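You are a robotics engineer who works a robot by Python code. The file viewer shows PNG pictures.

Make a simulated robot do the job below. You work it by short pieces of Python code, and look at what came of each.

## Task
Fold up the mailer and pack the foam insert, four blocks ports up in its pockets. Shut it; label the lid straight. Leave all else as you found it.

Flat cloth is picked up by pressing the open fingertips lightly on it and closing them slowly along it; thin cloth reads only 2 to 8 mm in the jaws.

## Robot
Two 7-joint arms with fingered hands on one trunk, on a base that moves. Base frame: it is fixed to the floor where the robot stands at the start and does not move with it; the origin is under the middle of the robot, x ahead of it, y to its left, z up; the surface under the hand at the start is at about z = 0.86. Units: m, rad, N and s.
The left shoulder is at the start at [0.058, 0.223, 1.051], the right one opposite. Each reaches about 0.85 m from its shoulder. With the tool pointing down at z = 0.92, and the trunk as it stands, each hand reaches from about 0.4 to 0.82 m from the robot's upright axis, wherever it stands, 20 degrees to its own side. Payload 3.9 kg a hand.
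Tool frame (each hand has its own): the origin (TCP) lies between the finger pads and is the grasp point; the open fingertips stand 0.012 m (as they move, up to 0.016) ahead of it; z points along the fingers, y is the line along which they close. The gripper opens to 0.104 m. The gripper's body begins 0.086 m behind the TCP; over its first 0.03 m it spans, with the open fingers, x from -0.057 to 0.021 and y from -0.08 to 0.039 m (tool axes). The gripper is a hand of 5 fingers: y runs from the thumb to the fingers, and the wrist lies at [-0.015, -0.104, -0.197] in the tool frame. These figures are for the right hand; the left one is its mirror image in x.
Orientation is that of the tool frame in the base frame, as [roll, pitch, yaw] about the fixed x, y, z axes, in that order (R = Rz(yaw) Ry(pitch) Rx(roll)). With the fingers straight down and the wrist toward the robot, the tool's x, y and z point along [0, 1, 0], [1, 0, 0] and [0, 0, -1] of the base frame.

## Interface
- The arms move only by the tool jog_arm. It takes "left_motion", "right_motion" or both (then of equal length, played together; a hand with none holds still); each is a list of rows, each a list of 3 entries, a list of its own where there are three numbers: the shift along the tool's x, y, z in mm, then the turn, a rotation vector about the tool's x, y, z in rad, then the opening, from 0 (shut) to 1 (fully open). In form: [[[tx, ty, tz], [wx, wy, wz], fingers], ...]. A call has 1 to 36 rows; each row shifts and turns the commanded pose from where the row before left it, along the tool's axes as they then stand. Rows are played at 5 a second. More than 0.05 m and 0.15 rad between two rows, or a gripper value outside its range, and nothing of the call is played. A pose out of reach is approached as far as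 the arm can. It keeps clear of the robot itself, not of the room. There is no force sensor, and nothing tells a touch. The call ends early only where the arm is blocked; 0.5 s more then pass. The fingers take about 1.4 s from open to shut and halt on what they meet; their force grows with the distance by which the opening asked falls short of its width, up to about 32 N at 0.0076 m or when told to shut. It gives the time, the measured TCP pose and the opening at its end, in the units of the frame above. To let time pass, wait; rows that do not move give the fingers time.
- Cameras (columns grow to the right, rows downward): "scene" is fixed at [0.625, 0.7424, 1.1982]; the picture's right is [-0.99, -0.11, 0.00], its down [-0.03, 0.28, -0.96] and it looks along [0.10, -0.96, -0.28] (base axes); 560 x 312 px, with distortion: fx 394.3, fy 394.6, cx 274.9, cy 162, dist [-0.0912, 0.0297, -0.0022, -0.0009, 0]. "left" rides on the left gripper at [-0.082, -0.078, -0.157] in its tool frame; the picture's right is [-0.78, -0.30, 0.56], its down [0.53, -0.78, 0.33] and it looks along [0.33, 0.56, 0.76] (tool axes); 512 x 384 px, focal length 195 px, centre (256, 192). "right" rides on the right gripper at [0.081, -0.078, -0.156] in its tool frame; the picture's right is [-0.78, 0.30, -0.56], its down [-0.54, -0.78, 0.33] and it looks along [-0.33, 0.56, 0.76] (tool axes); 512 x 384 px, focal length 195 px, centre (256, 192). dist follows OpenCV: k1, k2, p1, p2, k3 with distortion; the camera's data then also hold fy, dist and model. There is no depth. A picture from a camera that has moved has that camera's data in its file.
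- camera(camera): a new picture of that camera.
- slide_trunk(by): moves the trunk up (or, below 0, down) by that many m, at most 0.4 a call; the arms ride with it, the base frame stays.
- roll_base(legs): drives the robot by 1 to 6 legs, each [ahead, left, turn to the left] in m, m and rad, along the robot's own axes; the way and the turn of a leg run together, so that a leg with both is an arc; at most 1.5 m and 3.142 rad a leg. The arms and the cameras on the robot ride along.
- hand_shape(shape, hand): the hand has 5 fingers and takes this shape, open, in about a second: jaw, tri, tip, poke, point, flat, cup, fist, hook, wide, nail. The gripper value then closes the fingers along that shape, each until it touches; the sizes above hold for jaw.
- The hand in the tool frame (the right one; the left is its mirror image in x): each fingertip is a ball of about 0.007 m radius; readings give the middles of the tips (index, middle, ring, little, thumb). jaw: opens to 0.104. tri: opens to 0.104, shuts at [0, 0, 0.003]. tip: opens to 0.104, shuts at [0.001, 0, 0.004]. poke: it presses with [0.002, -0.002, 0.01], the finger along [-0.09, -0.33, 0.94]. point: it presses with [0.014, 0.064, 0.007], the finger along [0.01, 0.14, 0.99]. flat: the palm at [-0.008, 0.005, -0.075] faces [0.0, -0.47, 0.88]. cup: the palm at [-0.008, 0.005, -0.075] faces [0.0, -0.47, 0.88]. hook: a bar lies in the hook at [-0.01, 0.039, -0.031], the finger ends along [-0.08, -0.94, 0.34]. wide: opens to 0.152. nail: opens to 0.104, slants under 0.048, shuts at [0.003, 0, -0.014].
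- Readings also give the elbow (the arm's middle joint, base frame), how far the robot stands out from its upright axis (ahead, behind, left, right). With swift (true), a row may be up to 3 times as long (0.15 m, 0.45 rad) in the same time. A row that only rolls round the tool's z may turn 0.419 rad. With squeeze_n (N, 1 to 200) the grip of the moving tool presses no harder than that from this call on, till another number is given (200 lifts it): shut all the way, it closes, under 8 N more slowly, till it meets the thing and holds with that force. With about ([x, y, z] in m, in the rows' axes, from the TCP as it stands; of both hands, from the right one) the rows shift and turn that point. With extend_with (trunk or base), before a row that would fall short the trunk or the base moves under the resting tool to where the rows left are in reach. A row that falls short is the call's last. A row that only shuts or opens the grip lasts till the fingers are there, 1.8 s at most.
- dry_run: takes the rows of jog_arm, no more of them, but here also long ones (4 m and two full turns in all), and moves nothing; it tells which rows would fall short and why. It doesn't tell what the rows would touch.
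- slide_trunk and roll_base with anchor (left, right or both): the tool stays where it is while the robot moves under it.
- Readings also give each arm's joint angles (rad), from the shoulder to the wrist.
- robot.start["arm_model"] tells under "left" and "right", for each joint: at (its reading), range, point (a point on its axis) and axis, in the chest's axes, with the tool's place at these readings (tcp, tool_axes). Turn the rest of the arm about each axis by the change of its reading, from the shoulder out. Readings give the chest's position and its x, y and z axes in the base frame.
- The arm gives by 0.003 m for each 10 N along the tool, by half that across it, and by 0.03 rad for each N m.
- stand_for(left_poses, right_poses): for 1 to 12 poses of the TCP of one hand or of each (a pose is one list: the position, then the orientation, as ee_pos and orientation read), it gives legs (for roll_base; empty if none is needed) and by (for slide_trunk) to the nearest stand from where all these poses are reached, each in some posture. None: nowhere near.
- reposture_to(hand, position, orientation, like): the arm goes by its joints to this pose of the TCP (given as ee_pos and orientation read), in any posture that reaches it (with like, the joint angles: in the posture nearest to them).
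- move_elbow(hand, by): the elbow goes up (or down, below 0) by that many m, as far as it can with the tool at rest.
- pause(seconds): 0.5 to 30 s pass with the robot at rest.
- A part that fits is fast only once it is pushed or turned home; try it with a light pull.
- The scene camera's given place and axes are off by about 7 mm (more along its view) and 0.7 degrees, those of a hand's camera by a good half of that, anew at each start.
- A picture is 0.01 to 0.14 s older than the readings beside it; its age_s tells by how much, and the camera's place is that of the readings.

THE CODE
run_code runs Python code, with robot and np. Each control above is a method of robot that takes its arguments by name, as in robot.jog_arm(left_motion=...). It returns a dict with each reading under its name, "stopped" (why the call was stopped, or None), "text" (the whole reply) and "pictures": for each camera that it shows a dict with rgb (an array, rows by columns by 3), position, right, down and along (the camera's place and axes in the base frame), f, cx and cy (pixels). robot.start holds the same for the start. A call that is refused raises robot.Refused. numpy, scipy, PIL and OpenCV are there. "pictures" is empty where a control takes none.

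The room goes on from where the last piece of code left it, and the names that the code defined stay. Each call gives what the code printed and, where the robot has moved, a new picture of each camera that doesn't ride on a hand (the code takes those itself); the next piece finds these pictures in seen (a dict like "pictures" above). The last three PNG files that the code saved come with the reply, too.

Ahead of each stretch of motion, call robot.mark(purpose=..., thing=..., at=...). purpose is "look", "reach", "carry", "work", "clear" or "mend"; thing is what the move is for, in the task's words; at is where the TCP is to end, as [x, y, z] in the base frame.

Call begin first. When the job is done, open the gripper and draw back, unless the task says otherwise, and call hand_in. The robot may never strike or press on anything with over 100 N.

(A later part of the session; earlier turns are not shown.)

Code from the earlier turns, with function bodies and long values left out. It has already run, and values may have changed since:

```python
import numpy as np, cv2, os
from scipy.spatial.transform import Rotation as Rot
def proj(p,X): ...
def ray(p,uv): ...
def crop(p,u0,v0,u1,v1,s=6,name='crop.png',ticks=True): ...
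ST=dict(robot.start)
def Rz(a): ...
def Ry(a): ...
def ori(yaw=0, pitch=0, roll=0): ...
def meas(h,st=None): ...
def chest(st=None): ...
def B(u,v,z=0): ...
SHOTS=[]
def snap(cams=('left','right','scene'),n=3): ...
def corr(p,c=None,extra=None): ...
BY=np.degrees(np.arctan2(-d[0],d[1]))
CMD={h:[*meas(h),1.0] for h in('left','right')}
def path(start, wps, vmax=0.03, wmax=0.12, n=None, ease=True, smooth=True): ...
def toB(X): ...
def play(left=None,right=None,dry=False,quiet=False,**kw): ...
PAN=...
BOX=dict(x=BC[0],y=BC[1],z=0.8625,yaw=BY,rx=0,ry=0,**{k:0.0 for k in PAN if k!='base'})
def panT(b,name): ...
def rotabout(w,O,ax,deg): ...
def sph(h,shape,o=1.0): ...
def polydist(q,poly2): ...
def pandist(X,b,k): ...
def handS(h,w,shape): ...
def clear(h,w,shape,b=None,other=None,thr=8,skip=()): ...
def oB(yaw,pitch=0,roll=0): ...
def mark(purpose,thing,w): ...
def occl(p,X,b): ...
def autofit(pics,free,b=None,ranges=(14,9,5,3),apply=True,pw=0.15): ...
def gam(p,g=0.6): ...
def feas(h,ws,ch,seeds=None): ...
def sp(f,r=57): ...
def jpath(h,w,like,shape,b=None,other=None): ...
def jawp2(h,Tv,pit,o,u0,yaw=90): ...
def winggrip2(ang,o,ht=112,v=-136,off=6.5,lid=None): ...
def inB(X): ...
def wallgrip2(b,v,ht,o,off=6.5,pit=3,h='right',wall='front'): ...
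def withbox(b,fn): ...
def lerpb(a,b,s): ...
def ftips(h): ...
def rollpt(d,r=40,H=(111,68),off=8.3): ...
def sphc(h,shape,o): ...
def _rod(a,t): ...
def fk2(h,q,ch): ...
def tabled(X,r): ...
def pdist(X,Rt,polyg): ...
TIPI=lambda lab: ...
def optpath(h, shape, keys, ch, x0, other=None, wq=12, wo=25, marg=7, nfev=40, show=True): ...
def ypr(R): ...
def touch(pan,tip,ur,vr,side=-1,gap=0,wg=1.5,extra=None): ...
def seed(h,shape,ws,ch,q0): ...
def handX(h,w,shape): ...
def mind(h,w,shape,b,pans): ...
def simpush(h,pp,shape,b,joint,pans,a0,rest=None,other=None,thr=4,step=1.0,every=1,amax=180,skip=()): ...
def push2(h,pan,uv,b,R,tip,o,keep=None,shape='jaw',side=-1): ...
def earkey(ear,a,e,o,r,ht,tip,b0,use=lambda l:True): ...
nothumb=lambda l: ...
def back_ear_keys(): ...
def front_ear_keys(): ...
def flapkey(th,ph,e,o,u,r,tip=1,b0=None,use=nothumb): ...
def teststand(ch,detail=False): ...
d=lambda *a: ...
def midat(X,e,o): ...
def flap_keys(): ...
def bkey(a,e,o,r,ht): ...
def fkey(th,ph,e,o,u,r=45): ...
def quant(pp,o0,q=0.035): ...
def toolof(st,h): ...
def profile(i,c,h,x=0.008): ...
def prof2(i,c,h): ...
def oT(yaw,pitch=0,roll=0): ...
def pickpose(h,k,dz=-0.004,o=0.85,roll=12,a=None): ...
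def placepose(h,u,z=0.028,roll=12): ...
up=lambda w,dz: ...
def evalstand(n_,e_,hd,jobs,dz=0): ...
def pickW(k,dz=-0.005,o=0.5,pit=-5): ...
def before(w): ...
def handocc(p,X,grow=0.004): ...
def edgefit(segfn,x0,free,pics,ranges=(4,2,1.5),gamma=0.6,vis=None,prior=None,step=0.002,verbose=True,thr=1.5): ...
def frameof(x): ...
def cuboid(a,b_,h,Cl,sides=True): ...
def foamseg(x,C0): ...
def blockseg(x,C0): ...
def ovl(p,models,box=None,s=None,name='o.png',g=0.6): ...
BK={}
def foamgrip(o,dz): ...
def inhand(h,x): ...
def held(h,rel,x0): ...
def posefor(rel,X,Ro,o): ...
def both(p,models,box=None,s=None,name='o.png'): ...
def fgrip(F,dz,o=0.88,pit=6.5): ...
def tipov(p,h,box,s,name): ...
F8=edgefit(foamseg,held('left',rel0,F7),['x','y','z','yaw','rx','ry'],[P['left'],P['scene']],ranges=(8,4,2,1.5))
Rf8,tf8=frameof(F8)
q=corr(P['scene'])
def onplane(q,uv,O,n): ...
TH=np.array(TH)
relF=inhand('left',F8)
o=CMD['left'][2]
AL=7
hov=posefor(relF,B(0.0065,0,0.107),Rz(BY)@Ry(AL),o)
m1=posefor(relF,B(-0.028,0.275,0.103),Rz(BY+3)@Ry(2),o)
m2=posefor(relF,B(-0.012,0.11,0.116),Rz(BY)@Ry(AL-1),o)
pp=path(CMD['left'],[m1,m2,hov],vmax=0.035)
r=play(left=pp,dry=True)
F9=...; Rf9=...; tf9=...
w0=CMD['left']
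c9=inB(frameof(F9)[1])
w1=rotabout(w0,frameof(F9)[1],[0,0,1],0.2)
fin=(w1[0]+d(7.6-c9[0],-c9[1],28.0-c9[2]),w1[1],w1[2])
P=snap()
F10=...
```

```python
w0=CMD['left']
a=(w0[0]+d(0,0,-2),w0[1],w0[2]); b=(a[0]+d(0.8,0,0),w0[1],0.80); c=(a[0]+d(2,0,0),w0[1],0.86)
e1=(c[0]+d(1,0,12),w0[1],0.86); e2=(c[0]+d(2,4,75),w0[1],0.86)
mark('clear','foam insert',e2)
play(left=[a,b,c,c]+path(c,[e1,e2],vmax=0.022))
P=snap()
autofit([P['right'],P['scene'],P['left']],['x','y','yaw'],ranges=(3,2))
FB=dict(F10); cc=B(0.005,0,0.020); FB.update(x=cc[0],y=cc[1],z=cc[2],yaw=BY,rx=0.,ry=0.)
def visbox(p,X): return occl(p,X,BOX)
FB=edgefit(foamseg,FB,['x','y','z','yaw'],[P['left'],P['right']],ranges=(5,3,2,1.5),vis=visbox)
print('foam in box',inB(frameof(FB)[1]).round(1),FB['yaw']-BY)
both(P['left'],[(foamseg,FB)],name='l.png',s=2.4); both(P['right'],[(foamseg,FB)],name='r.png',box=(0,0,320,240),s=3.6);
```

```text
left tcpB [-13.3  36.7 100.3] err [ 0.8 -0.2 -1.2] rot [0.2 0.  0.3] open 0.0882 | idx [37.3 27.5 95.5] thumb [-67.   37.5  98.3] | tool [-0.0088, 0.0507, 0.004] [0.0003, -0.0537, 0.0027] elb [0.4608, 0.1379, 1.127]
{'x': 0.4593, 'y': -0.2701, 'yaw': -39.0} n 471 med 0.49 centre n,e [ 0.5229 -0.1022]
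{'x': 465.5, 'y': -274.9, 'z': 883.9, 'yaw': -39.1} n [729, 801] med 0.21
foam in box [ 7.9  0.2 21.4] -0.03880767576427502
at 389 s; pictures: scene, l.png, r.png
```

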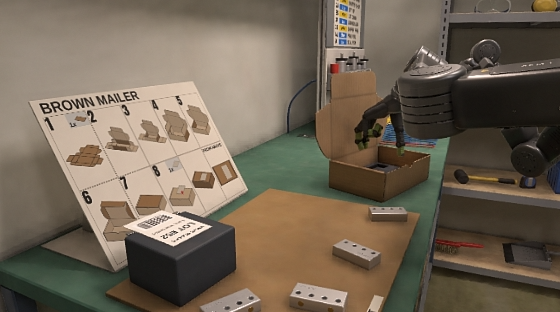

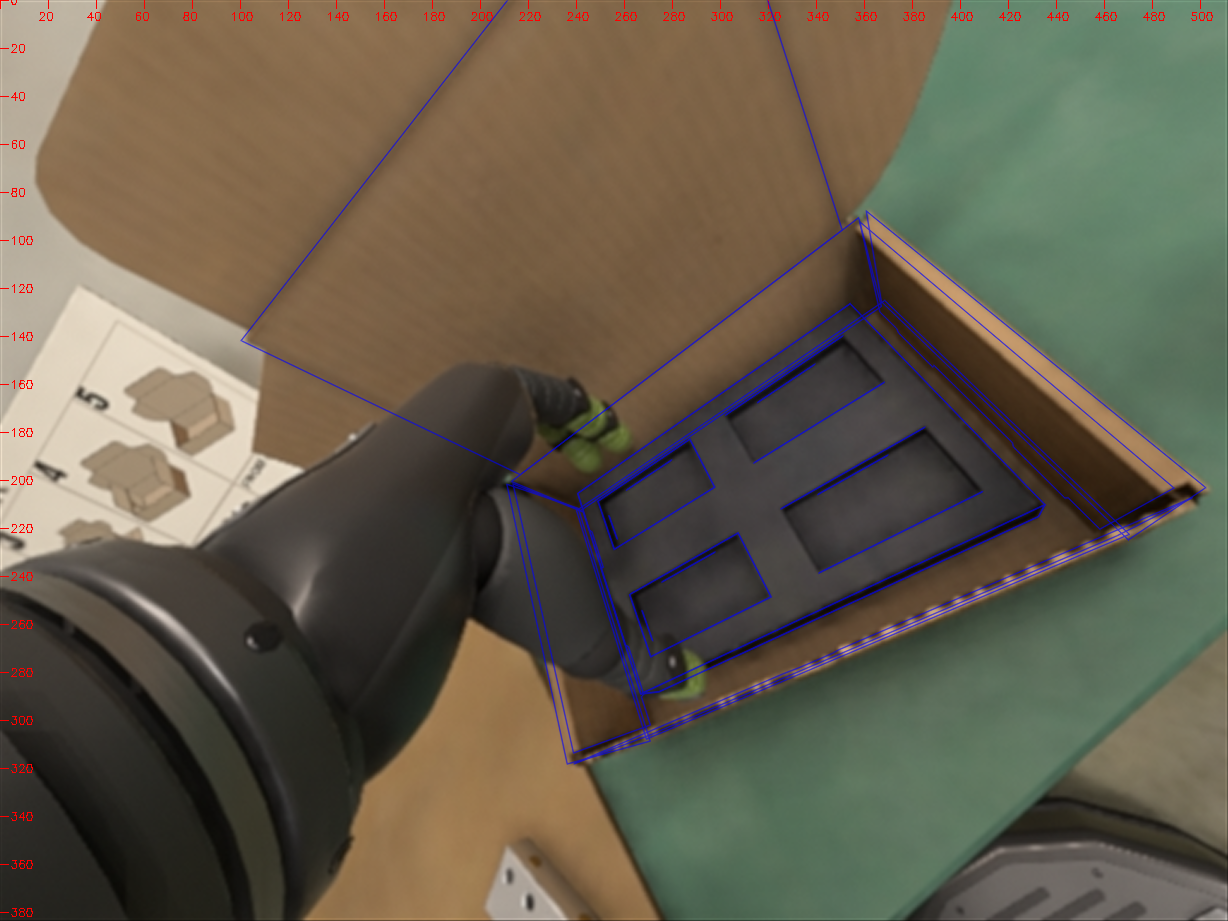

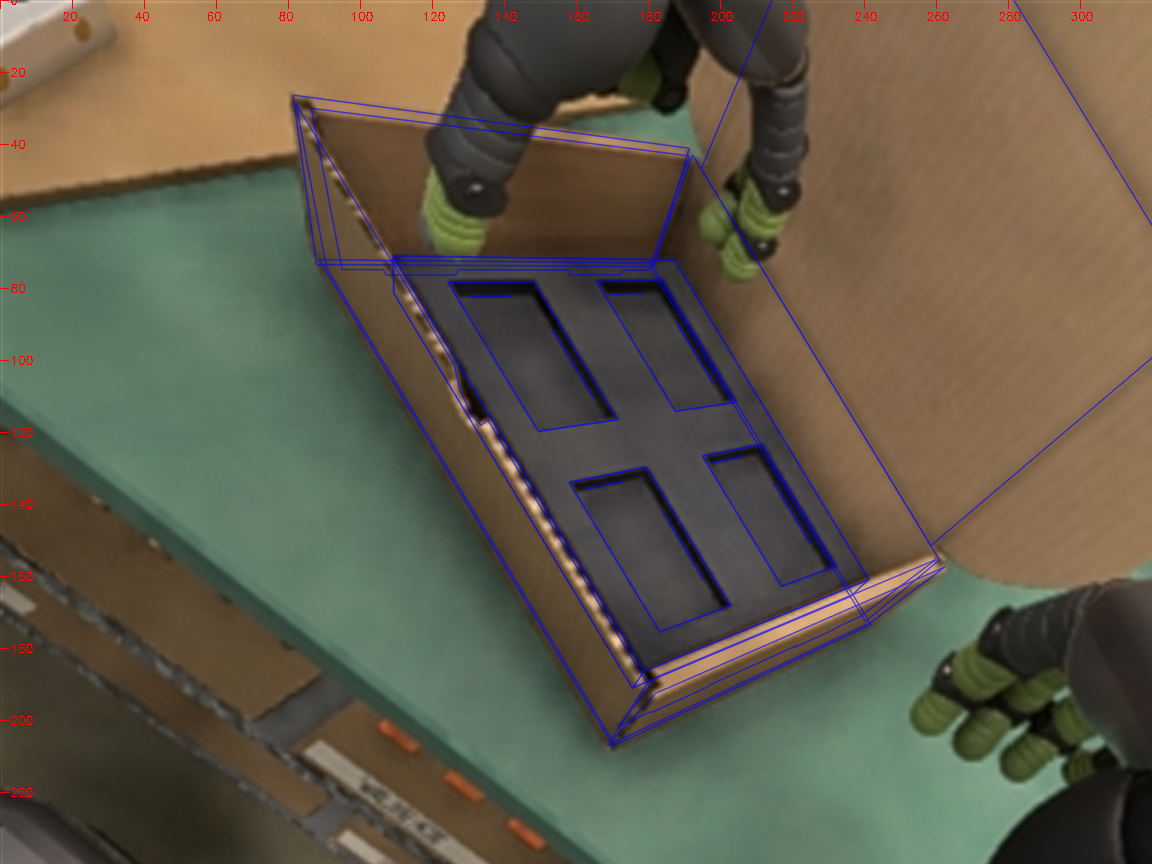

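```python
for i in range(-8,0): 
    s=SHOTS[i]; c=list(s)[0]; print(i,list(s),s[c]['st']['time'],s[c]['st']['left_shape'],s[c]['st']['left_opening'])
S381=[s for s in SHOTS if abs(s[list(s)[0]].get('st',{}).get('time',0)-380.7)<0.1][0]
p=S381['scene']; q=corr(p); tp,R=meas('left',p['st'])
def loc(uv,x): 
    X=onplane(q,[uv],tp+R@[x,0,0],R[:,0])[0]; return ((X-tp)@R*1000).round(1)
for nm,uv,x in [('midT',(283,218),0.009),('midDIP',(279.3,210.8),0.009),('midPIP',(279.2,196.3),0.010),('litPIP',(289.2,209.5),0.042),('litMCP',(289,187),0.042),('litDIP',(302,208),0.039),('ringDIP',(306,207),0.026),('thT',(326.8,235.5),0),('thIP',(328.6,225.5),0),('thMCP',(329.8,207),0),('thB',(329.3,190),-0.003)]:
    print(nm,loc(uv,x))
crop(gam(p),265,150,365,250,10.5,'s.png')
crop(gam(P['right']),110,0,240,90,8.5,'r.png');
```

```text
-8 ['left', 'scene'] 369.1 jaw 0.0254
-7 ['left', 'right', 'scene'] 373.9 jaw 0.0235
-6 ['left', 'scene'] 378.2 tri 0.0929
-5 ['left', 'scene'] 380.7 tri 0.0849
-4 ['left', 'scene'] 381.7 tri 0.085
-3 ['left', 'right', 'scene'] 385.6 tri 0.0849
-2 ['left', 'right', 'scene'] 387.1 tri 0.0842
-1 ['left', 'right', 'scene'] 389.3 tri 0.0882
midT [ 9.  46.2  2.1]
midDIP [ 9.  56.6 -9.1]
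midPIP [ 10.   59.3 -38.8]
litPIP [ 42.    9.7 -41. ]
litMCP [ 42.   15.  -81.9]
litDIP [ 39.  -14.6 -52.2]
ringDIP [ 26.  -13.8 -49.6]
thT [ -0.  -47.7   2.3]
thIP [ -0.  -48.3 -18.2]
thMCP [ -0.  -45.4 -53.2]
thB [ -3.  -38.  -81.9]
at 389 s; pictures: s.png, r.png
```

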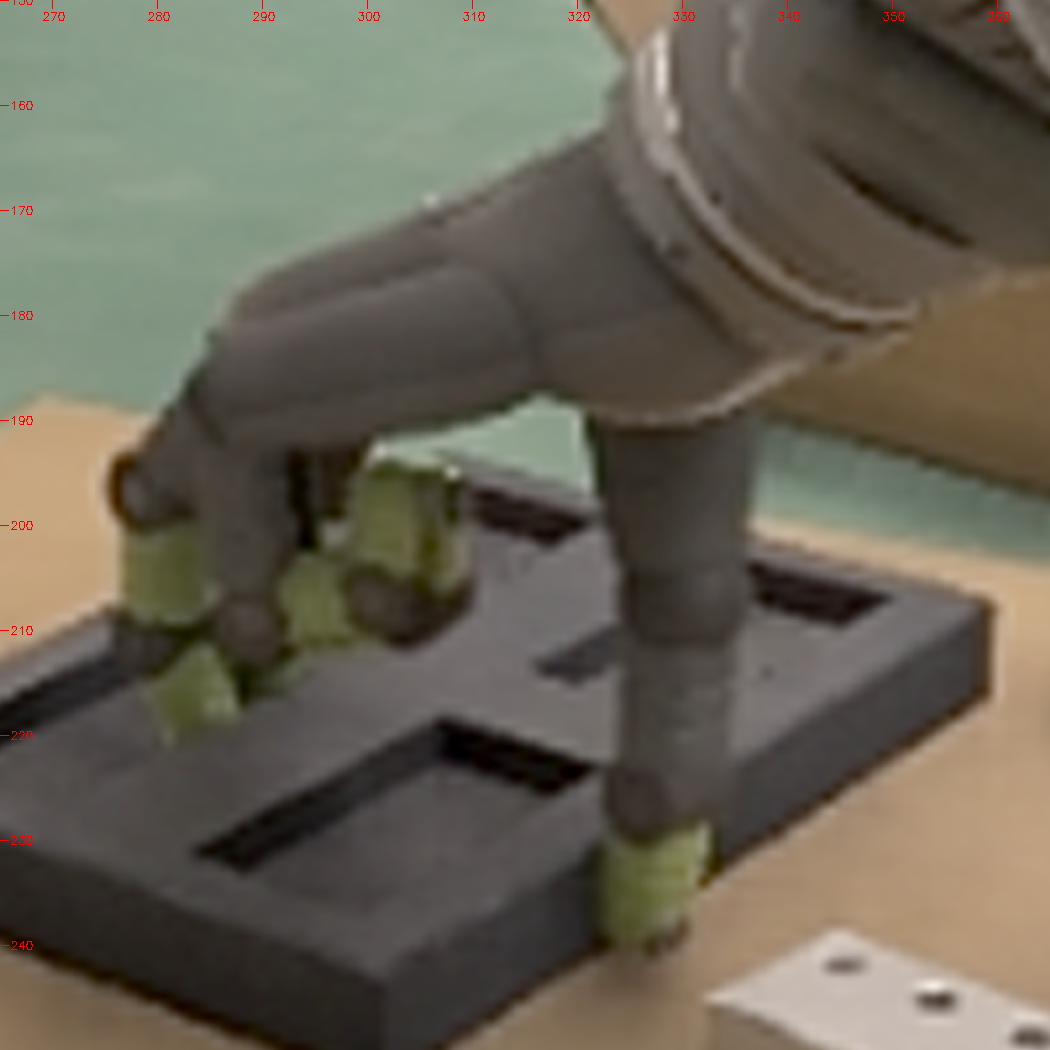

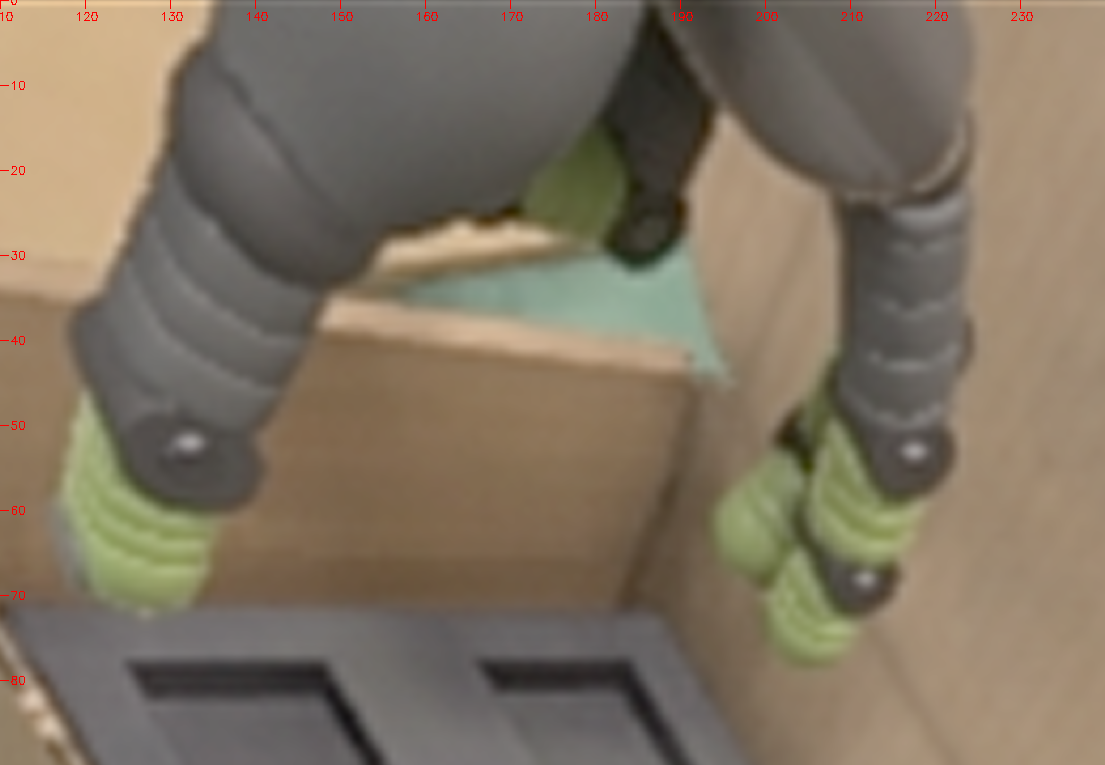

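```python
_sph_old=globals().get('_sph_old',sph)
def sph(h,shape,o=1.0):
    if shape!='tri': return _sph_old(h,shape,o)
    S=[]
    def seg(a,b,ra,rb,lab,n=4):
        a=np.array(a,float)/1000; b=np.array(b,float)/1000
        for s in np.linspace(0,1,n): S.append((a+(b-a)*s,(ra+(rb-ra)*s)/1000,lab))
    ty=7+52*o; k=0.75-o
    for nm,x,mx in(('idx',8,12),('mid',-9,-8)):
        tip=(x,ty,4); dip=(x,ty+10.4+6*k,-9); pip=((x+mx)/2,ty+13+12*k,-38); mcp=(mx,28,-78)
        seg(tip,tip,7,7,nm+'T',1); seg(tip,dip,7,7.7,nm,3); seg(dip,pip,7.7,8.3,nm); seg(pip,mcp,8.5,11,nm+'P')
    for nm,x,pip,dip,tip in(('ring',-26,(-26,14,-35),(-26,-13,-46),(-25,-7,-58)),('lit',-43,(-42,10,-41),(-39,-14,-52),(-36,-8,-64))):
        seg(tip,tip,7,7,nm+'T',1); seg(tip,dip,7,7.5,nm,2); seg(dip,pip,7.5,8,nm,3); seg(pip,(x,17,-82),8,12,nm+'P')
    y=-8-52*o; k=0.76-o; tip=(0,y,2.5); ip=(0,y-0.6-20*k,-18); mcp=(0,y+2.3-30*k,-53); tb=(3,-38+12*k,-82)
    seg(tip,tip,8,8,'thT',1); seg(tip,ip,8.3,10.1,'th',3); seg(ip,mcp,10,10,'th'); seg(mcp,tb,10.5,14,'thP')
    for x in (-38,-16,5): seg((x,12,-85),(x*0.5-8,-40,-115),18,24,'palm')
    seg((-15,-60,-138),(-15,-104,-197),36,50,'wrist',3); seg((81,-83,-163),(81,-83,-163),25,25,'cam',1); seg((50,-78,-158),(50,-78,-158),15,15,'cam',1)
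    C=np.array([s[0] for s in S])
    if h=='left': C=C*[-1,1,1]
    return C,np.array([s[1] for s in S]),[s[2] for s in S]
def handocc(p,X,grow=0.003):
    C0=np.array(corr(p)['position']); ok=np.ones(len(X),bool); D=X-C0; Ln=np.linalg.norm(D,axis=1); D=D/Ln[:,None]
    for h in('left','right'):
        st=p['st']; tp,R=toolof(st,h); t=np.array(st[h+'_fingertips']); o=((t[0,1]-t[4,1])*1000-15)/104
        C,r,lab=sphc(h,st[h+'_shape'] if st[h+'_shape'] in('jaw','flat','tri') else 'jaw',o); m=np.array([l!='cam' or p['cam']!=h for l in lab]); C=tp+C[m]@R.T-C0; r=r[m]+np.where(r[m]>0.0085,grow,grow/2)
        s=D@C.T; dd=np.sqrt(np.maximum((C**2).sum(1)-s**2,0)); ok&=~((dd<r)&(s>0)&(s<Ln[:,None]+0.002)).any(1)
    return ok
def gripT(h,kind,roll=0,pit=0,off=0,dz=-4.5):
    # tool pose in the block's frame (x along its length, origin on its top); kind L: fingers at +x, W: fingers at +y
    sx=1 if h=='right' else -1; R=ori(0 if kind=='L' else 90,pit,-roll*sx); side=Rz(0 if kind=='L' else 90)@np.array([0,sx,0])
    return (side*off+np.array([0,0,dz]))/1000-R@np.array([0,0,0.0035]),R
def onblock(x,g,o,flip=False):
    R,t=frameof(x); R=R@Rz(180 if flip else 0); return (t+R@g[0],R@g[1],o)
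def pocket(su,sv,dz=0.0,F=None):
    F=F or FB; R,t=frameof(F); c=t+R@[su*F['pu'],sv*F['pv'],0.010+dz]; return dict(x=c[0],y=c[1],z=c[2],yaw=F['yaw']+90,a=0.0357,b=0.017,h=0.018,rx=0.,ry=0.)
GB=gripT('right','L',14.5,1,5,-5); GA=gripT('left','L',14.5,1,5,-5); GC=gripT('left','W',0,-1,0,-5); GD=gripT('left','L',0,1,0,-5)
jobs={'B':('right',onblock(BK['B'],GB,0.82),onblock(pocket(1,-1,0.004),GB,0.68)),
      'C':('left',onblock(BK['C'],GC,0.48,True),onblock(pocket(-1,-1,0.002),GC,0.32,True)),
      'A':('left',onblock(BK['A'],GA,0.82),onblock(pocket(1,1,0.004),GA,0.68,True)),
      'D':('left',onblock(BK['D'],GD,0.82),onblock(pocket(-1,1,0.002),GD,0.68,True))}
for k,(h,a,b) in jobs.items():
    for nm,w in(('pick',a),('place',b)):
        (e,mg),o=feas(h,[up(w,0.07),w],chest(),seeds=[np.array(ST['left_joint angles']),np.array([0.9,0.4,-0.8,1.3,1.5,-1.3,-0.8]),np.array([1.2,0.0,-1.2,1.3,0.3,-1.5,1.5])])
        print(k,h,nm,'ypr',ypr(w[1]).round(),'err',e,'margin',round(-mg,2),o[-1][0].round(2),clear(h,w,'tri',thr=14),clear(h,(w[0],w[1],w[2]+0.08),'tri',thr=6))
```

```text
B right pick ypr [ 43.   1. -15.] err 0.0 margin 0.43 [ 1.36  0.19 -1.64  1.86  0.6  -1.49  1.14] ['table:idxT 12'] []
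B right place ypr [ 90.   1. -15.] err 0.0 margin 0.76 [ 0.97  0.84 -0.87  1.54  1.51 -1.12 -0.96] ['back:lit 12', 'lid:lit 5', 'earBR:th 8', 'sideR:th 13', 'stripR:th 9', 'inR:th 6'] ['lid:lit 5', 'earBR:th 6', 'inR:th 3']
C left pick ypr [-66.  -1.   0.] err 0.0 margin 0.5 [ 0.78  1.17 -0.75  1.47  1.88 -1.37 -1.28] ['table:idxT 12'] []
C left place ypr [-0. -1.  0.] err 0.0 margin 0.14 [ 1.34 -0.26 -1.51  1.16  0.69 -1.35  1.23] ['front:th 9'] []
A left pick ypr [-1.  1. 15.] err 0.0 margin 0.23 [ 1.24  1.07 -1.53  2.23  0.57 -1.27  0.98] ['table:idxT 12'] []
A left place ypr [-90.   1.  15.] err 0.0 margin 0.31 [ 1.22 -0.1  -1.01  0.81  1.38 -1.18 -1.21] ['back:lit 12', 'lid:lit 5', 'earBL:th 8', 'sideL:th 13', 'stripL:th 9', 'inL:th 5'] ['lid:lit 5', 'earBL:th 5', 'inL:th 3']
D left pick ypr [82.  1.  0.] err 0.0 margin 0.32 [ 1.23  1.03 -1.34  1.55  0.73 -1.56  1.73] ['table:th 12'] []
D left place ypr [-90.   1.   0.] err 0.0 margin 0.33 [ 1.19 -0.07 -0.99  0.9   1.42 -1.38 -1.03] ['earFL:th 8', 'sideL:th 13', 'stripL:th 9', 'inL:th 5'] ['earFL:th 5', 'inL:th 3']
at 389 s; pictures: none, as the robot has not moved
```

```python
hC=up(jobs['C'][1],0.03); hB=up(jobs['B'][1],0.10)
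print(toB(hC[0])*1000,toB(hB[0])*1000)
w0=CMD['left']
mC=(B(-0.05,0.22,0.125),oB(-25),0.7); mC2=(hC[0]+d(0,-40,45),oB(-62),0.5)
ppC=quant(path(w0,[mC,mC2,hC],vmax=0.045),w0[2])
for w in ppC[::2]: print((toB(w[0])*1000).round(),round(w[2],2),clear('left',w,'tri',thr=25))
play(left=ppC,dry=True)
for tgt_,like in((hB,[1.36,0.19,-1.64,1.86,0.6,-1.49,1.14]),((B(-0.16,-0.05,0.16),oB(35,0,-5),0.6),[0.9,0.6,-0.9,2.1,0.8,-1.4,0.3])):
    jpath('right',tgt_,like,'jaw')
```

```text
[-216.16810358  522.05024705   51.29946693] [-140.32930491  206.56310805  121.18800065]
[-14.  44. 103.] 0.86 ['lid:midP 24']
[-20. 107. 114.] 0.8 []
[-37. 189. 124.] 0.73 []
[-75. 263. 124.] 0.67 []
[-127.  340.  120.] 0.61 []
[-178.  414.  112.] 0.56 []
[-214.  476.   98.] 0.56 []
[-217.  517.   58.] 0.48 []
16 rows: ['every row is in reach']
target q [ 1.51  0.18 -1.48  1.91  0.81 -1.62  1.07] 0.0
0.0 [ -60. -195.  133.] elb [-296. -297.   71.] []
0.1 [-41. -63. 195.] elb [-271. -278.   81.] []
0.2 [-76.  49. 279.] elb [-248. -259.   94.] []
0.3 [-133.  118.  370.] elb [-226. -240.  110.] []
0.4 [-173.  151.  449.] elb [-207. -221.  129.] []
0.5 [-177.  179.  499.] elb [-190. -203.  151.] []
0.6 [-153.  225.  503.] elb [-176. -186.  175.] []
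0.7 [-126.  282.  447.] elb [-165. -170.  201.] []
0.8 [-116.  318.  340.] elb [-156. -154.  228.] []
0.9 [-124.  295.  214.] elb [-151. -140.  256.] []
1.0 [-140.  207.  121.] elb [-148. -128.  285.] []
target q [ 0.97  0.9  -0.64  2.49  1.05 -1.79  0.8 ] 1.2
0.0 [ -60. -195.  133.] elb [-296. -297.   71.] []
0.1 [-45. -99. 205.] elb [-285. -304.   83.] []
0.2 [-80. -16. 292.] elb [-275. -310.   95.] []
0.3 [-136.   26.  383.] elb [-266. -317.  108.] []
0.4 [-175.   28.  464.] elb [-259. -324.  122.] []
0.5 [-170.   13.  519.] elb [-253. -330.  135.] []
0.6 [-127.    6.  526.] elb [-247. -337.  148.] []
0.7 [-76.  18. 475.] elb [-243. -344.  162.] []
0.8 [-56.  30. 373.] elb [-241. -352.  175.] []
0.9 [-87.  14. 252.] elb [-239. -359.  188.] []
1.0 [-159.  -50.  160.] elb [-239. -366.  201.] []
at 389 s; pictures: scene
```

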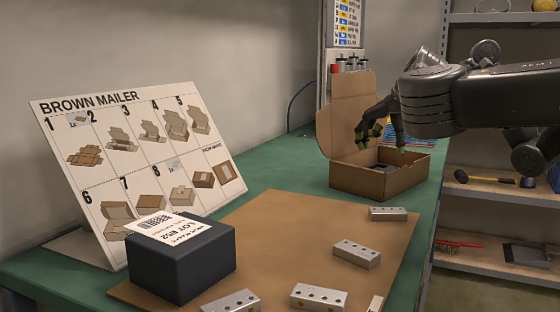

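```python
def tilted(x,al,dz,su_v=0.0):
    # block x (yaw = foam yaw+90, its +x is the box's left); left end lower by al deg about its left-bottom edge
    R,t=frameof(x); E=t+R@[x['a'],0,-x['h']]; R2=R@Ry(al); t2=E-R2@[x['a'],0,-x['h']]+[0,0,dz]+R[:,0]*su_v
    y=dict(x); y.update(x=t2[0],y=t2[1],z=t2[2],ry=al); return y
for pit,al,dz in((1,0,0.004),(2.5,0,0.004),(2.5,4,0.003),(2.5,6,0.003),(2.5,8,0.003)):
    G=gripT('left','L',14.5,pit,5,-4.5+0)
    x=tilted(pocket(1,-1),al,dz); w=onblock(x,G,0.68,True)
    R,t=frameof(x); X,r,lab=handS('left',w,'tri'); tp={l:((X[i]-t)@R*1000).round(1) for i,l in enumerate(lab) if l in('idxT','midT','thT')}
    (e,mg),o=feas('left',[up(w,0.07),w],chest(),seeds=[np.array([1.22,-0.1,-1.01,0.81,1.38,-1.18,-1.21])])
    print(pit,al,'err',e,'mg',round(-mg,2),o[0][0].round(2),o[-1][0].round(2),tp,[ (k,round(mind('left',w,'tri',BOX,[k])[0],1)) for k in('inR','stripR','lid','back')],'thumb z',(toB(X[lab.index('thT')])*1000).round(1))
r=robot.stand_for(left_poses=[[*map(float,w[0]),*map(float,Rot.from_matrix(w[1]).as_euler('xyz'))]]); print(r['text'][:400])
play(left=path(CMD['left'],[(B(0,0.05,0.12),oB(-50),0.68),up(w,0.08),w]),dry=True);
```

```text
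1 0 err 0.0 mg 0.02 [ 1.39 -0.35 -1.01  0.59  1.37 -1.18 -1.12] [ 1.29 -0.38 -1.03  0.49  1.36 -1.08 -1.24] {'idxT': array([-42.4,  12.8,  -6.3]), 'midT': array([-42.4,  -3.7,  -2. ]), 'thT': array([43.4,  5.1, -4.3])} [('inR', np.float64(-1.5)), ('stripR', np.float64(-0.4)), ('lid', np.float64(4.9)), ('back', np.float64(12.2))] thumb z [35.8 -6.1 31.2]
2.5 0 err 0.0 mg 0.03 [ 1.38 -0.34 -0.99  0.6   1.39 -1.18 -1.14] [ 1.28 -0.37 -1.01  0.51  1.37 -1.08 -1.25] {'idxT': array([-42.3,  13.1,  -5.2]), 'midT': array([-42.3,  -3.4,  -0.9]), 'thT': array([43.4,  4.8, -5.4])} [('inR', np.float64(-0.1)), ('stripR', np.float64(0.9)), ('lid', np.float64(5.0)), ('back', np.float64(12.4))] thumb z [36.1 -6.1 30.1]
2.5 4 err 0.0 mg 0.07 [ 1.35 -0.3  -0.97  0.66  1.41 -1.16 -1.15] [ 1.25 -0.33 -0.98  0.56  1.4  -1.07 -1.27] {'idxT': array([-42.3,  13.1,  -5.2]), 'midT': array([-42.3,  -3.4,  -0.9]), 'thT': array([43.4,  4.8, -5.4])} [('inR', np.float64(3.3)), ('stripR', np.float64(4.9)), ('lid', np.float64(5.1)), ('back', np.float64(14.0))] thumb z [36.1 -5.2 28.5]
2.5 6 err 0.0 mg 0.09 [ 1.33 -0.28 -0.95  0.68  1.43 -1.15 -1.15] [ 1.23 -0.31 -0.97  0.58  1.42 -1.06 -1.28] {'idxT': array([-42.3,  13.1,  -5.2]), 'midT': array([-42.3,  -3.4,  -0.9]), 'thT': array([43.4,  4.8, -5.4])} [('inR', np.float64(4.6)), ('stripR', np.float64(6.8)), ('lid', np.float64(5.2)), ('back', np.float64(15.1))] thumb z [36.1 -4.8 28.2]
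2.5 8 err 0.0 mg 0.11 [ 1.31 -0.27 -0.94  0.7   1.44 -1.14 -1.16] [ 1.22 -0.3  -0.95  0.6   1.44 -1.06 -1.3 ] {'idxT': array([-42.3,  13.1,  -5.2]), 'midT': array([-42.3,  -3.4,  -0.9]), 'thT': array([43.4,  4.8, -5.4])} [('inR', np.float64(5.9)), ('stripR', np.float64(8.5)), ('lid', np.float64(5.3)), ('back', np.float64(16.2))] thumb z [36.1 -4.4 27.9]
legs: [[0.075, -0.075, 0.0]]
by: -0.1
20 rows: ['every row is in reach']
at 389 s; pictures: scene
```

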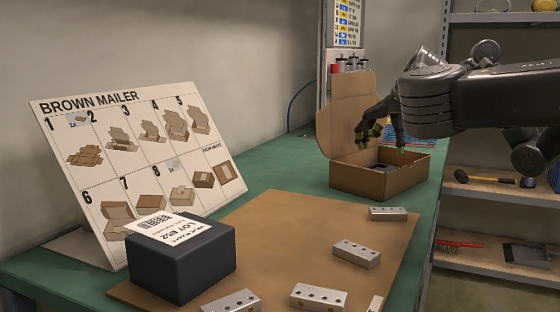

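```python
GA=gripT('left','L',14,1,5,-5.4)
gA=onblock(BK['A'],GA,0.82); hA=up(gA,0.022)
w0=CMD['left']
m1=(B(-0.04,0.17,0.115),oB(0,0,5),0.82); m2=(hA[0]+d(8,-45,42),gA[1],0.82)
pp=quant(path(w0,[m1,m2,hA],vmax=0.042),w0[2],0.03)
for w in pp[::2]: print((toB(w[0])*1000).round(),round(w[2],2),clear('left',w,'tri',thr=20))
r=play(left=pp,dry=True)
def blockshot(k,x,cams=('left','scene'),free=('x','y','z','yaw'),ranges=(4,2,1.5),prior=None):
    global P
    P=snap(cams); x=dict(x); x.setdefault('rx',0.); x.setdefault('ry',0.)
    x=edgefit(blockseg,x,list(free),[P[c] for c in cams],ranges=ranges,gamma=1,prior=prior)
    R,t=frameof(x); print('tips in block',((ftips('left')[[0,1,4]]-t)@R*1000).round(1).tolist())
    return x
if 'every row is in reach' in r['text']:
    mark('reach','block A',gA)
    play(left=pp)
    XA=blockshot('A',BK['A'])
    ovl(P['left'],[(blockseg,XA)],name='l.png',box=(200,140,360,300)); ovl(P['scene'],[(blockseg,XA)],name='s.png',box=(310,200,410,290));
```

```text
[-14.  46. 103.] 0.86 []
[-18. 113. 112.] 0.86 []
[-47. 179. 115.] 0.82 []
[-98. 240. 109.] 0.82 []
[-148.  300.   96.] 0.82 []
[-182.  351.   70.] 0.82 []
[-182.  377.   43.] 0.82 []
13 rows: ['every row is in reach']
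left tcpB [-182.5  375.9   43.2] err [-0.2 -1.4  0.4] rot [0.1 0.1 0. ] open 0.0875 | idx [-132.2  367.2   38.1] thumb [-232.2  377.3   39.2] | tool [-0.0088, 0.0504, 0.0038] [-0.0005, -0.0498, 0.0033] elb [0.4458, 0.4848, 1.1204]
{'x': 559.2, 'y': 142.3, 'z': 885.3, 'yaw': -40.1} n [139, 156] med 0.15
tips in block [[50.3, -15.1, 15.3], [49.9, 1.0, 19.5], [-49.9, -6.9, 16.4]]
at 393 s; pictures: scene, l.png, s.png
```

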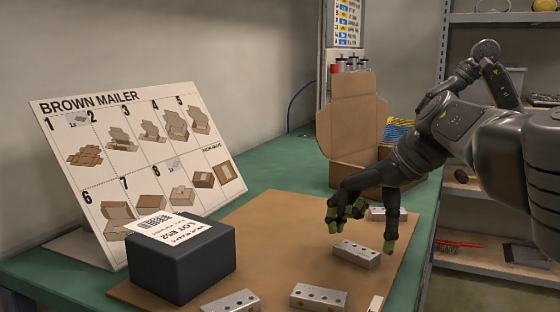

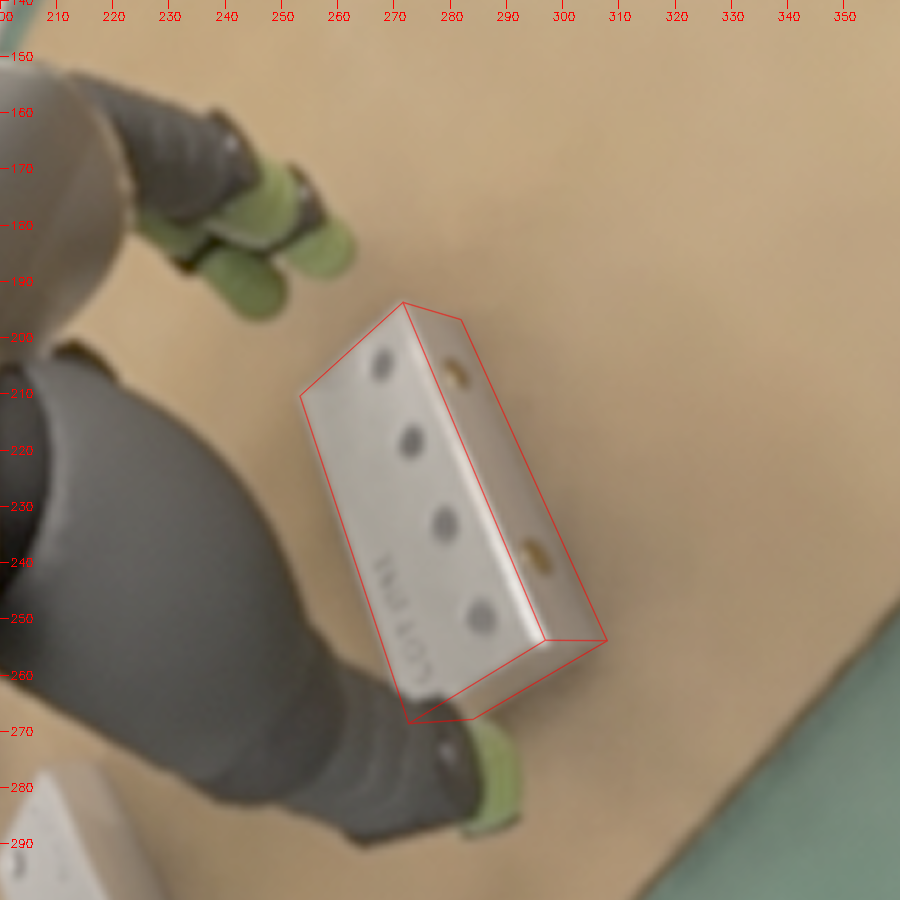

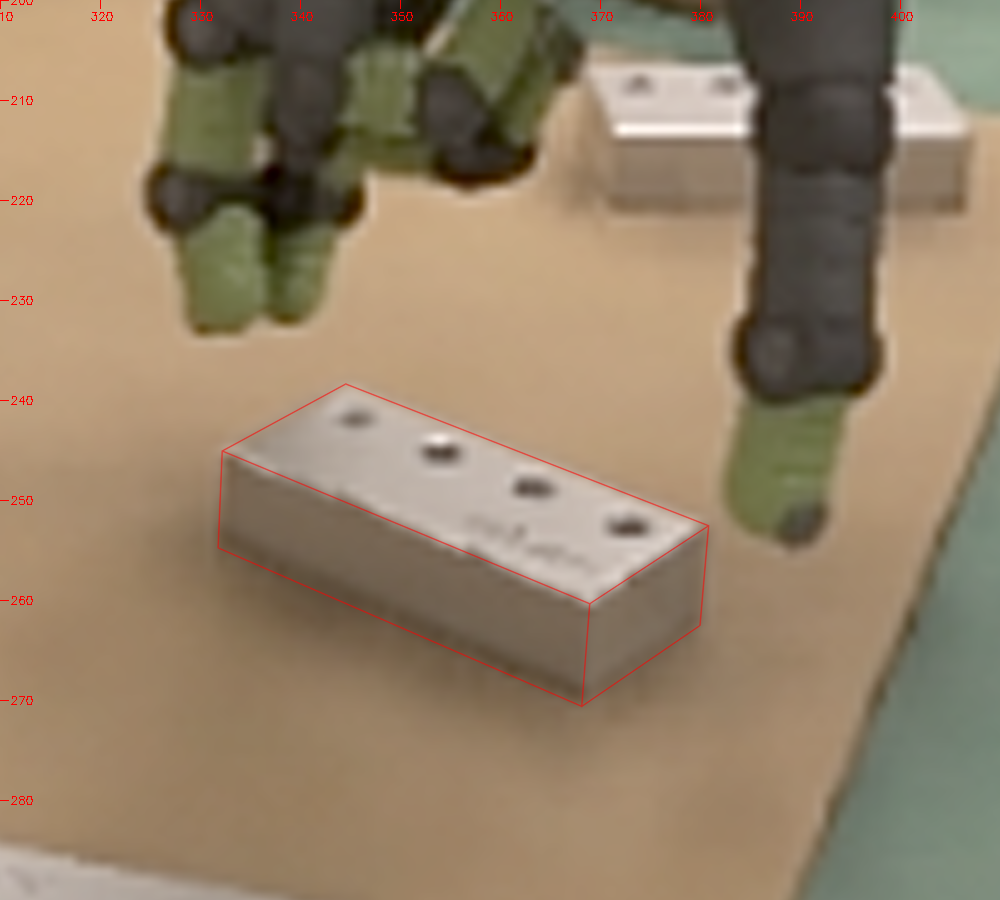

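```python
R_,t_=frameof(XA); w0=CMD['left']
g=(w0[0]+R_@np.array([-0.0002,0.0015,-0.0222]),w0[1],0.82)
play(left=path(w0,[g],n=3,ease=False)+[(g[0],g[1],0.72),(g[0],g[1],0.62),(g[0],g[1],0.62)])
XA1=blockshot('A',XA,free=('x','y','z','yaw','rx','ry'))
relA=inhand('left',XA1)
mark('carry','block A',jobs['A'][2])
w0=CMD['left']
play(left=[up(w0,0.005),(w0[0]+d(2,-2,15),w0[1],w0[2]),(w0[0]+d(5,-6,28),w0[1],w0[2])])
print('expect',{k:round(float(v),4) for k,v in held('left',relA,XA1).items() if k in('x','y','z','yaw','rx','ry')})
XA2=blockshot('A',held('left',relA,XA1),free=('x','y','z','yaw','rx','ry'))
ovl(P['left'],[(blockseg,XA2)],name='l.png',box=(200,140,360,300)); ovl(P['scene'],[(blockseg,XA2)],name='s.png',box=(310,185,410,275));
```

```text
left tcpB [-182.5  377.3   21.5] err [-0.  -1.4  0.9] rot [0.1 0.1 0. ] open 0.0625 | idx [-141.3  368.3   16.5] thumb [-221.3  379.1   18. ] | tool [-0.0092, 0.0413, 0.0035] [0.0002, -0.0389, 0.0031] elb [0.4475, 0.4875, 1.1131]
{'x': 558.3, 'y': 142.9, 'z': 885.0, 'yaw': -39.9, 'rx': 0.7, 'ry': 0.6} n [109, 124] med 0.27
tips in block [[42.2, -14.2, -5.4], [41.4, 2.8, -1.6], [-38.0, -4.6, -4.9]]
left tcpB [-178.   372.9   49.3] err [-0.6  0.2  0.7] rot [0.1 0.1 0. ] open 0.067 | idx [-136.3  363.9   43.9] thumb [-217.4  374.6   45.4] | tool [-0.0093, 0.0418, 0.0039] [0.0, -0.0395, 0.0034] elb [0.4491, 0.4806, 1.1255]
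expect {'x': 0.559, 'y': 0.1367, 'z': 0.9128, 'yaw': -39.9227, 'rx': 0.6776, 'ry': 0.6378}
{'x': 558.7, 'y': 136.9, 'z': 913.2, 'yaw': -39.3, 'rx': -0.9, 'ry': -0.2} n [118, 136] med 0.19
tips in block [[42.9, -14.5, -7.2], [41.8, 2.4, -2.5], [-38.3, -4.2, -5.2]]
at 397 s; pictures: scene, l.png, s.png
```

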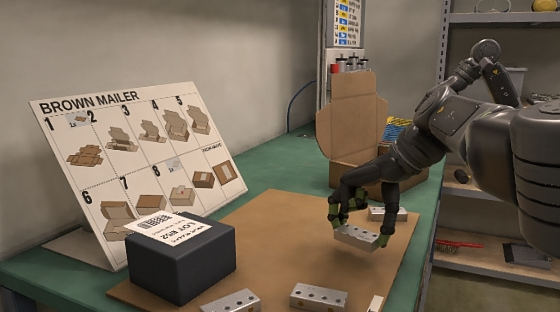

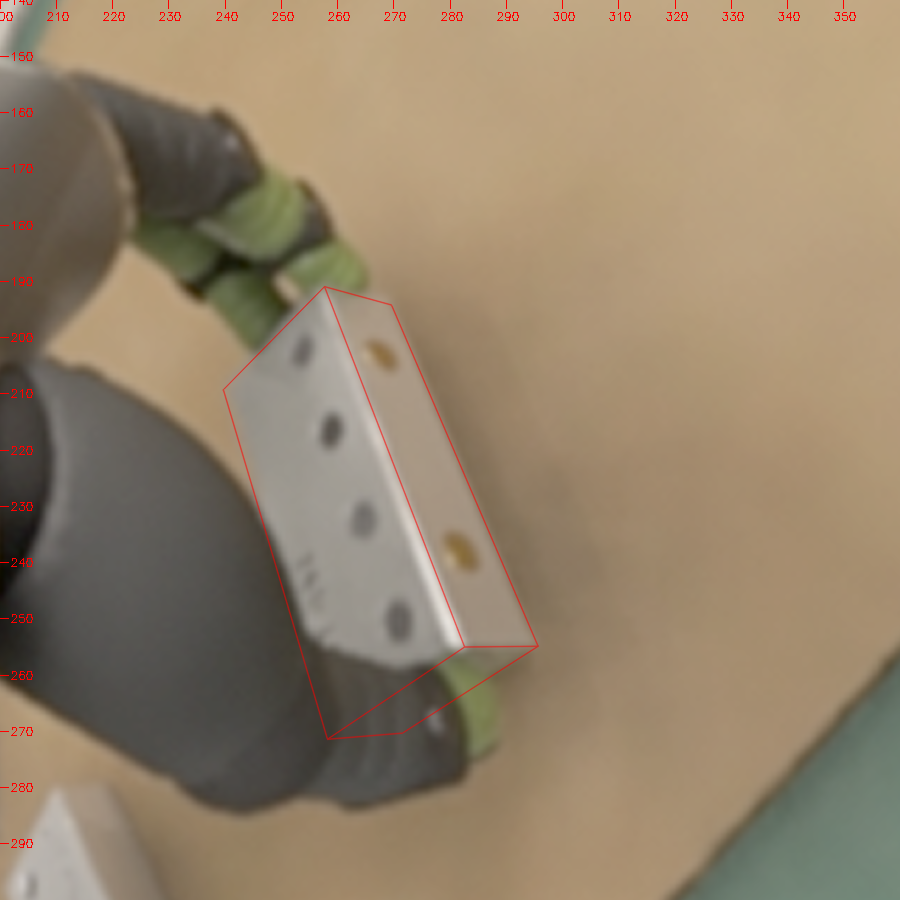

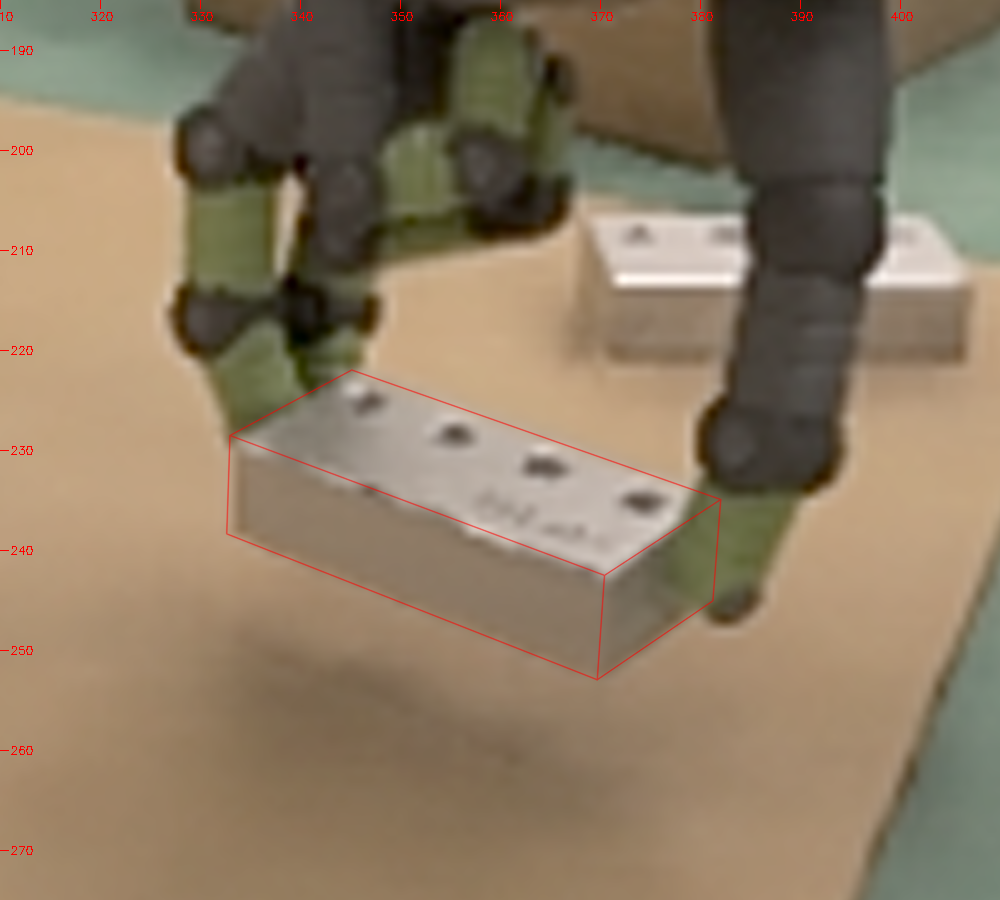

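```python
FB['h']=0.0214
def flipx(x): y=dict(x); y['yaw']=x['yaw']+180; y['rx']=-x.get('rx',0); y['ry']=-x.get('ry',0); return y
relA=inhand('left',flipx(XA2))      # block +x toward the thumb = the box's left
def handfor(rel,x,o): R,t=frameof(x); return posefor(rel,t,R,o)
def shifted(x,u=0,v=0,z=0): y=dict(x); s=d(u,v,z); y.update(x=x['x']+s[0],y=x['y']+s[1],z=x['z']+s[2]); return y
o=CMD['left'][2]
xh=shifted(tilted(pocket(1,-1),5,0.0),-1,2.5,13)
hov=handfor(relA,xh,o); w0=CMD['left']
m1=(B(-0.125,0.28,0.105),oB(-28,1,14),o); m2=(B(-0.015,0.09,0.118),oB(-78,4,14),o); m3=(hov[0]+d(-7,14,52),hov[1],o)
pp=path(w0,[m1,m2,m3,hov],vmax=0.036,wmax=0.13)
def blockclear(w,rel):
    c=w[0]+w[1]@rel[1]; Ro=w[1]@rel[0]
    X=np.array([c+Ro@[a*0.0357,b*0.017,-0.018] for a in(1,0,-1) for b in (1,-1)])
    return min((round(float(pandist(X,BOX,k).min()),0),k) for k in PAN if k!='base')
for w in pp[::2]+[pp[-1]]: print((toB(w[0])*1000).round(),ypr(w[1]).round(),blockclear(w,relA),clear('left',(w[0],w[1],0.66),'tri',other=('right',CMD['right'],'jaw'),thr=12))
r=play(left=pp,dry=True)
```

```text
[-175.  369.   51.] [-2.  1. 14.] (244.0, 'sideL') []
[-160.  342.   74.] [-10.   1.  14.] (209.0, 'sideL') []
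[-133.  294.  102.] [-24.   1.  14.] (151.0, 'sideL') []
[-104.  244.  110.] [-38.   2.  14.] (95.0, 'sideL') []
[-73. 193. 114.] [-52.   2.  14.] (48.0, 'sideL') []
[-42. 140. 117.] [-65.   3.  14.] (33.0, 'stripL') []
[-12.  85. 118.] [-79.   4.  14.] (30.0, 'stripL') []
[ 13.  12. 111.] [-85.   5.  14.] (41.0, 'lid') []
[ 29. -36.  94.] [-90.   6.  15.] (26.0, 'back') []
[ 34. -46.  52.] [-90.   6.  15.] (20.0, 'back') ['lid:lit 8', 'earBR:idx 9', 'stripR:mid 8', 'inR:idx 7']
[ 34. -47.  46.] [-90.   6.  15.] (19.0, 'back') ['lid:lit 7', 'earBR:idx 8', 'stripR:idx 7', 'inR:idx 6']
20 rows: ['every row is in reach']
at 397 s; pictures: scene
```

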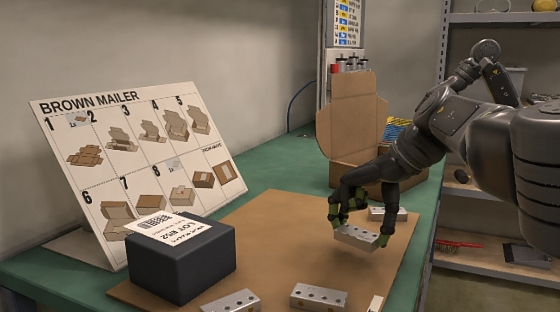

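```python
print(min(mind('left',(w[0],w[1],0.66),'tri',BOX,['inR','stripR','lid','back','wingL','front','inL'])[0] for w in path(w0,[m1,m2,m3,hov],n=80)))
play(left=pp)
def blockvis(x):
    def f(p,X):
        R,t=frameof(x); C0=(np.array(corr(p)['position'])-t)@R; L=(X-t)@R; D=L-C0
        lo=np.array([-x['a'],-x['b'],-x['h']])-0.001; hi=np.array([x['a'],x['b'],0])+0.001
        t1=(lo-C0)/D; t2=(hi-C0)/D; tn=np.minimum(t1,t2).max(1); tf_=np.maximum(t1,t2).min(1)
        return ~((tn<tf_)&(tn<0.995))
    return f
PLACED=[]
def wallvis(p,X,b=None):
    b=b or BOX; c=corr(p)['position']; vis=np.ones(len(X),bool); dd_=X-c; L=np.linalg.norm(dd_,axis=1); dn=dd_/L[:,None]
    for k in PAN:
        if k=='base': continue
        R,t=panT(b,k); o=(c-t)@R*1000; dd=dn@R; s=(-1.25-o[2])/np.where(np.abs(dd[:,2])<1e-6,1e-6,dd[:,2]); q=o[:2]+dd[:,:2]*s[:,None]
        vis&=~((s>0)&(s<L*1000-3)&(polydist(q,np.array(PAN[k][3],float))<3))
    return vis
def relshot(x,su,sv,take=True,ranges=(4,2,1.5),draw=True):
    global P,FB
    if take: P=snap(('left','right'),n=4)
    pics=[P['left'],P['right']]
    x=edgefit(blockseg,x,['x','y','z','yaw','rx','ry'],pics,ranges=ranges,gamma=1,vis=wallvis,prior={'rx':0.5,'ry':0.5,'z':0.3})
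    fv=lambda p,X: np.all([wallvis(p,X)]+[blockvis(b)(p,X) for b in PLACED+[x]],0)
    FB=edgefit(foamseg,FB,['x','y','z','yaw'],pics,ranges=(3,2,1.5),vis=fv,prior={'z':1})
    def rel(x,F):
        R,t=frameof(F); Rb,tb=frameof(x); c=np.array([(tb+Rb@[a*x['a'],b*x['b'],-x['h']]-t)@R for a in(1,-1) for b in(1,-1)])*1000-[su*F['pu']*1000,sv*F['pv']*1000,0]
        return c
    c=rel(x,FB); print('bottom corners in pocket (u,v,z)',c.round(1).tolist(),'centre',c.mean(0).round(1),'dyaw',round((x['yaw']-FB['yaw'])%180-90,1),'| foam in box',inB(frameof(FB)[1]).round(1),round(FB['yaw']-BY,1))
    for p in pics:
        x1=edgefit(blockseg,x,['x','y','yaw'],[p],ranges=(1.5,),gamma=1,vis=wallvis,verbose=False); F1_=edgefit(foamseg,FB,['x','y','yaw'],[p],ranges=(1.5,),vis=fv,verbose=False)
        print(' ',p['cam'],'alone',rel(x1,F1_).mean(0).round(1),round((x1['yaw']-F1_['yaw'])%180-90,1))
    if draw:
        for p,nm in zip(pics,('l.png','r.png')):
            uv=proj(corr(p),frameof(x)[1])[0]; m=75 if nm=='l.png' else 50
            ovl(p,[(blockseg,x),(foamseg,FB)],name=nm,box=(uv[0]-m,uv[1]-m,uv[0]+m,uv[1]+m))
    return x,c
XA3,c=relshot(held('left',relA,XA2),1,-1)
```

```text
5.9364330322117835
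left tcpB [ 35.  -46.8  47.2] err [ 1.  -0.3  1.1] rot [0.1 0.3 0. ] open 0.0685 | idx [ 26.3 -87.5  45. ] thumb [36.9 -6.3 40.5] | tool [-0.0093, 0.0404, 0.004] [0.0004, -0.041, 0.0028] elb [0.4134, 0.0797, 1.1149]
{'x': 461.1, 'y': -331.9, 'z': 910.2, 'yaw': 50.0, 'rx': 2.4, 'ry': 6.2} n [118, 91] med 0.14
{'x': 465.5, 'y': -274.1, 'z': 884.3, 'yaw': -39.0} n [591, 559] med 0.28
bottom corners in pocket (u,v,z) [[-17.2, 35.8, 4.8], [16.8, 35.1, 3.4], [-18.4, -35.1, 12.5], [15.5, -35.9, 11.1]] centre [-0.8 -0.   8. ] dyaw -1.0 | foam in box [ 7.4  0.8 21.8] 0.1
  left alone [-0.9 -0.2  8. ] -1.0
  right alone [-0.9  0.5  8. ] -0.8
at 402 s; pictures: scene, l.png, r.png
```

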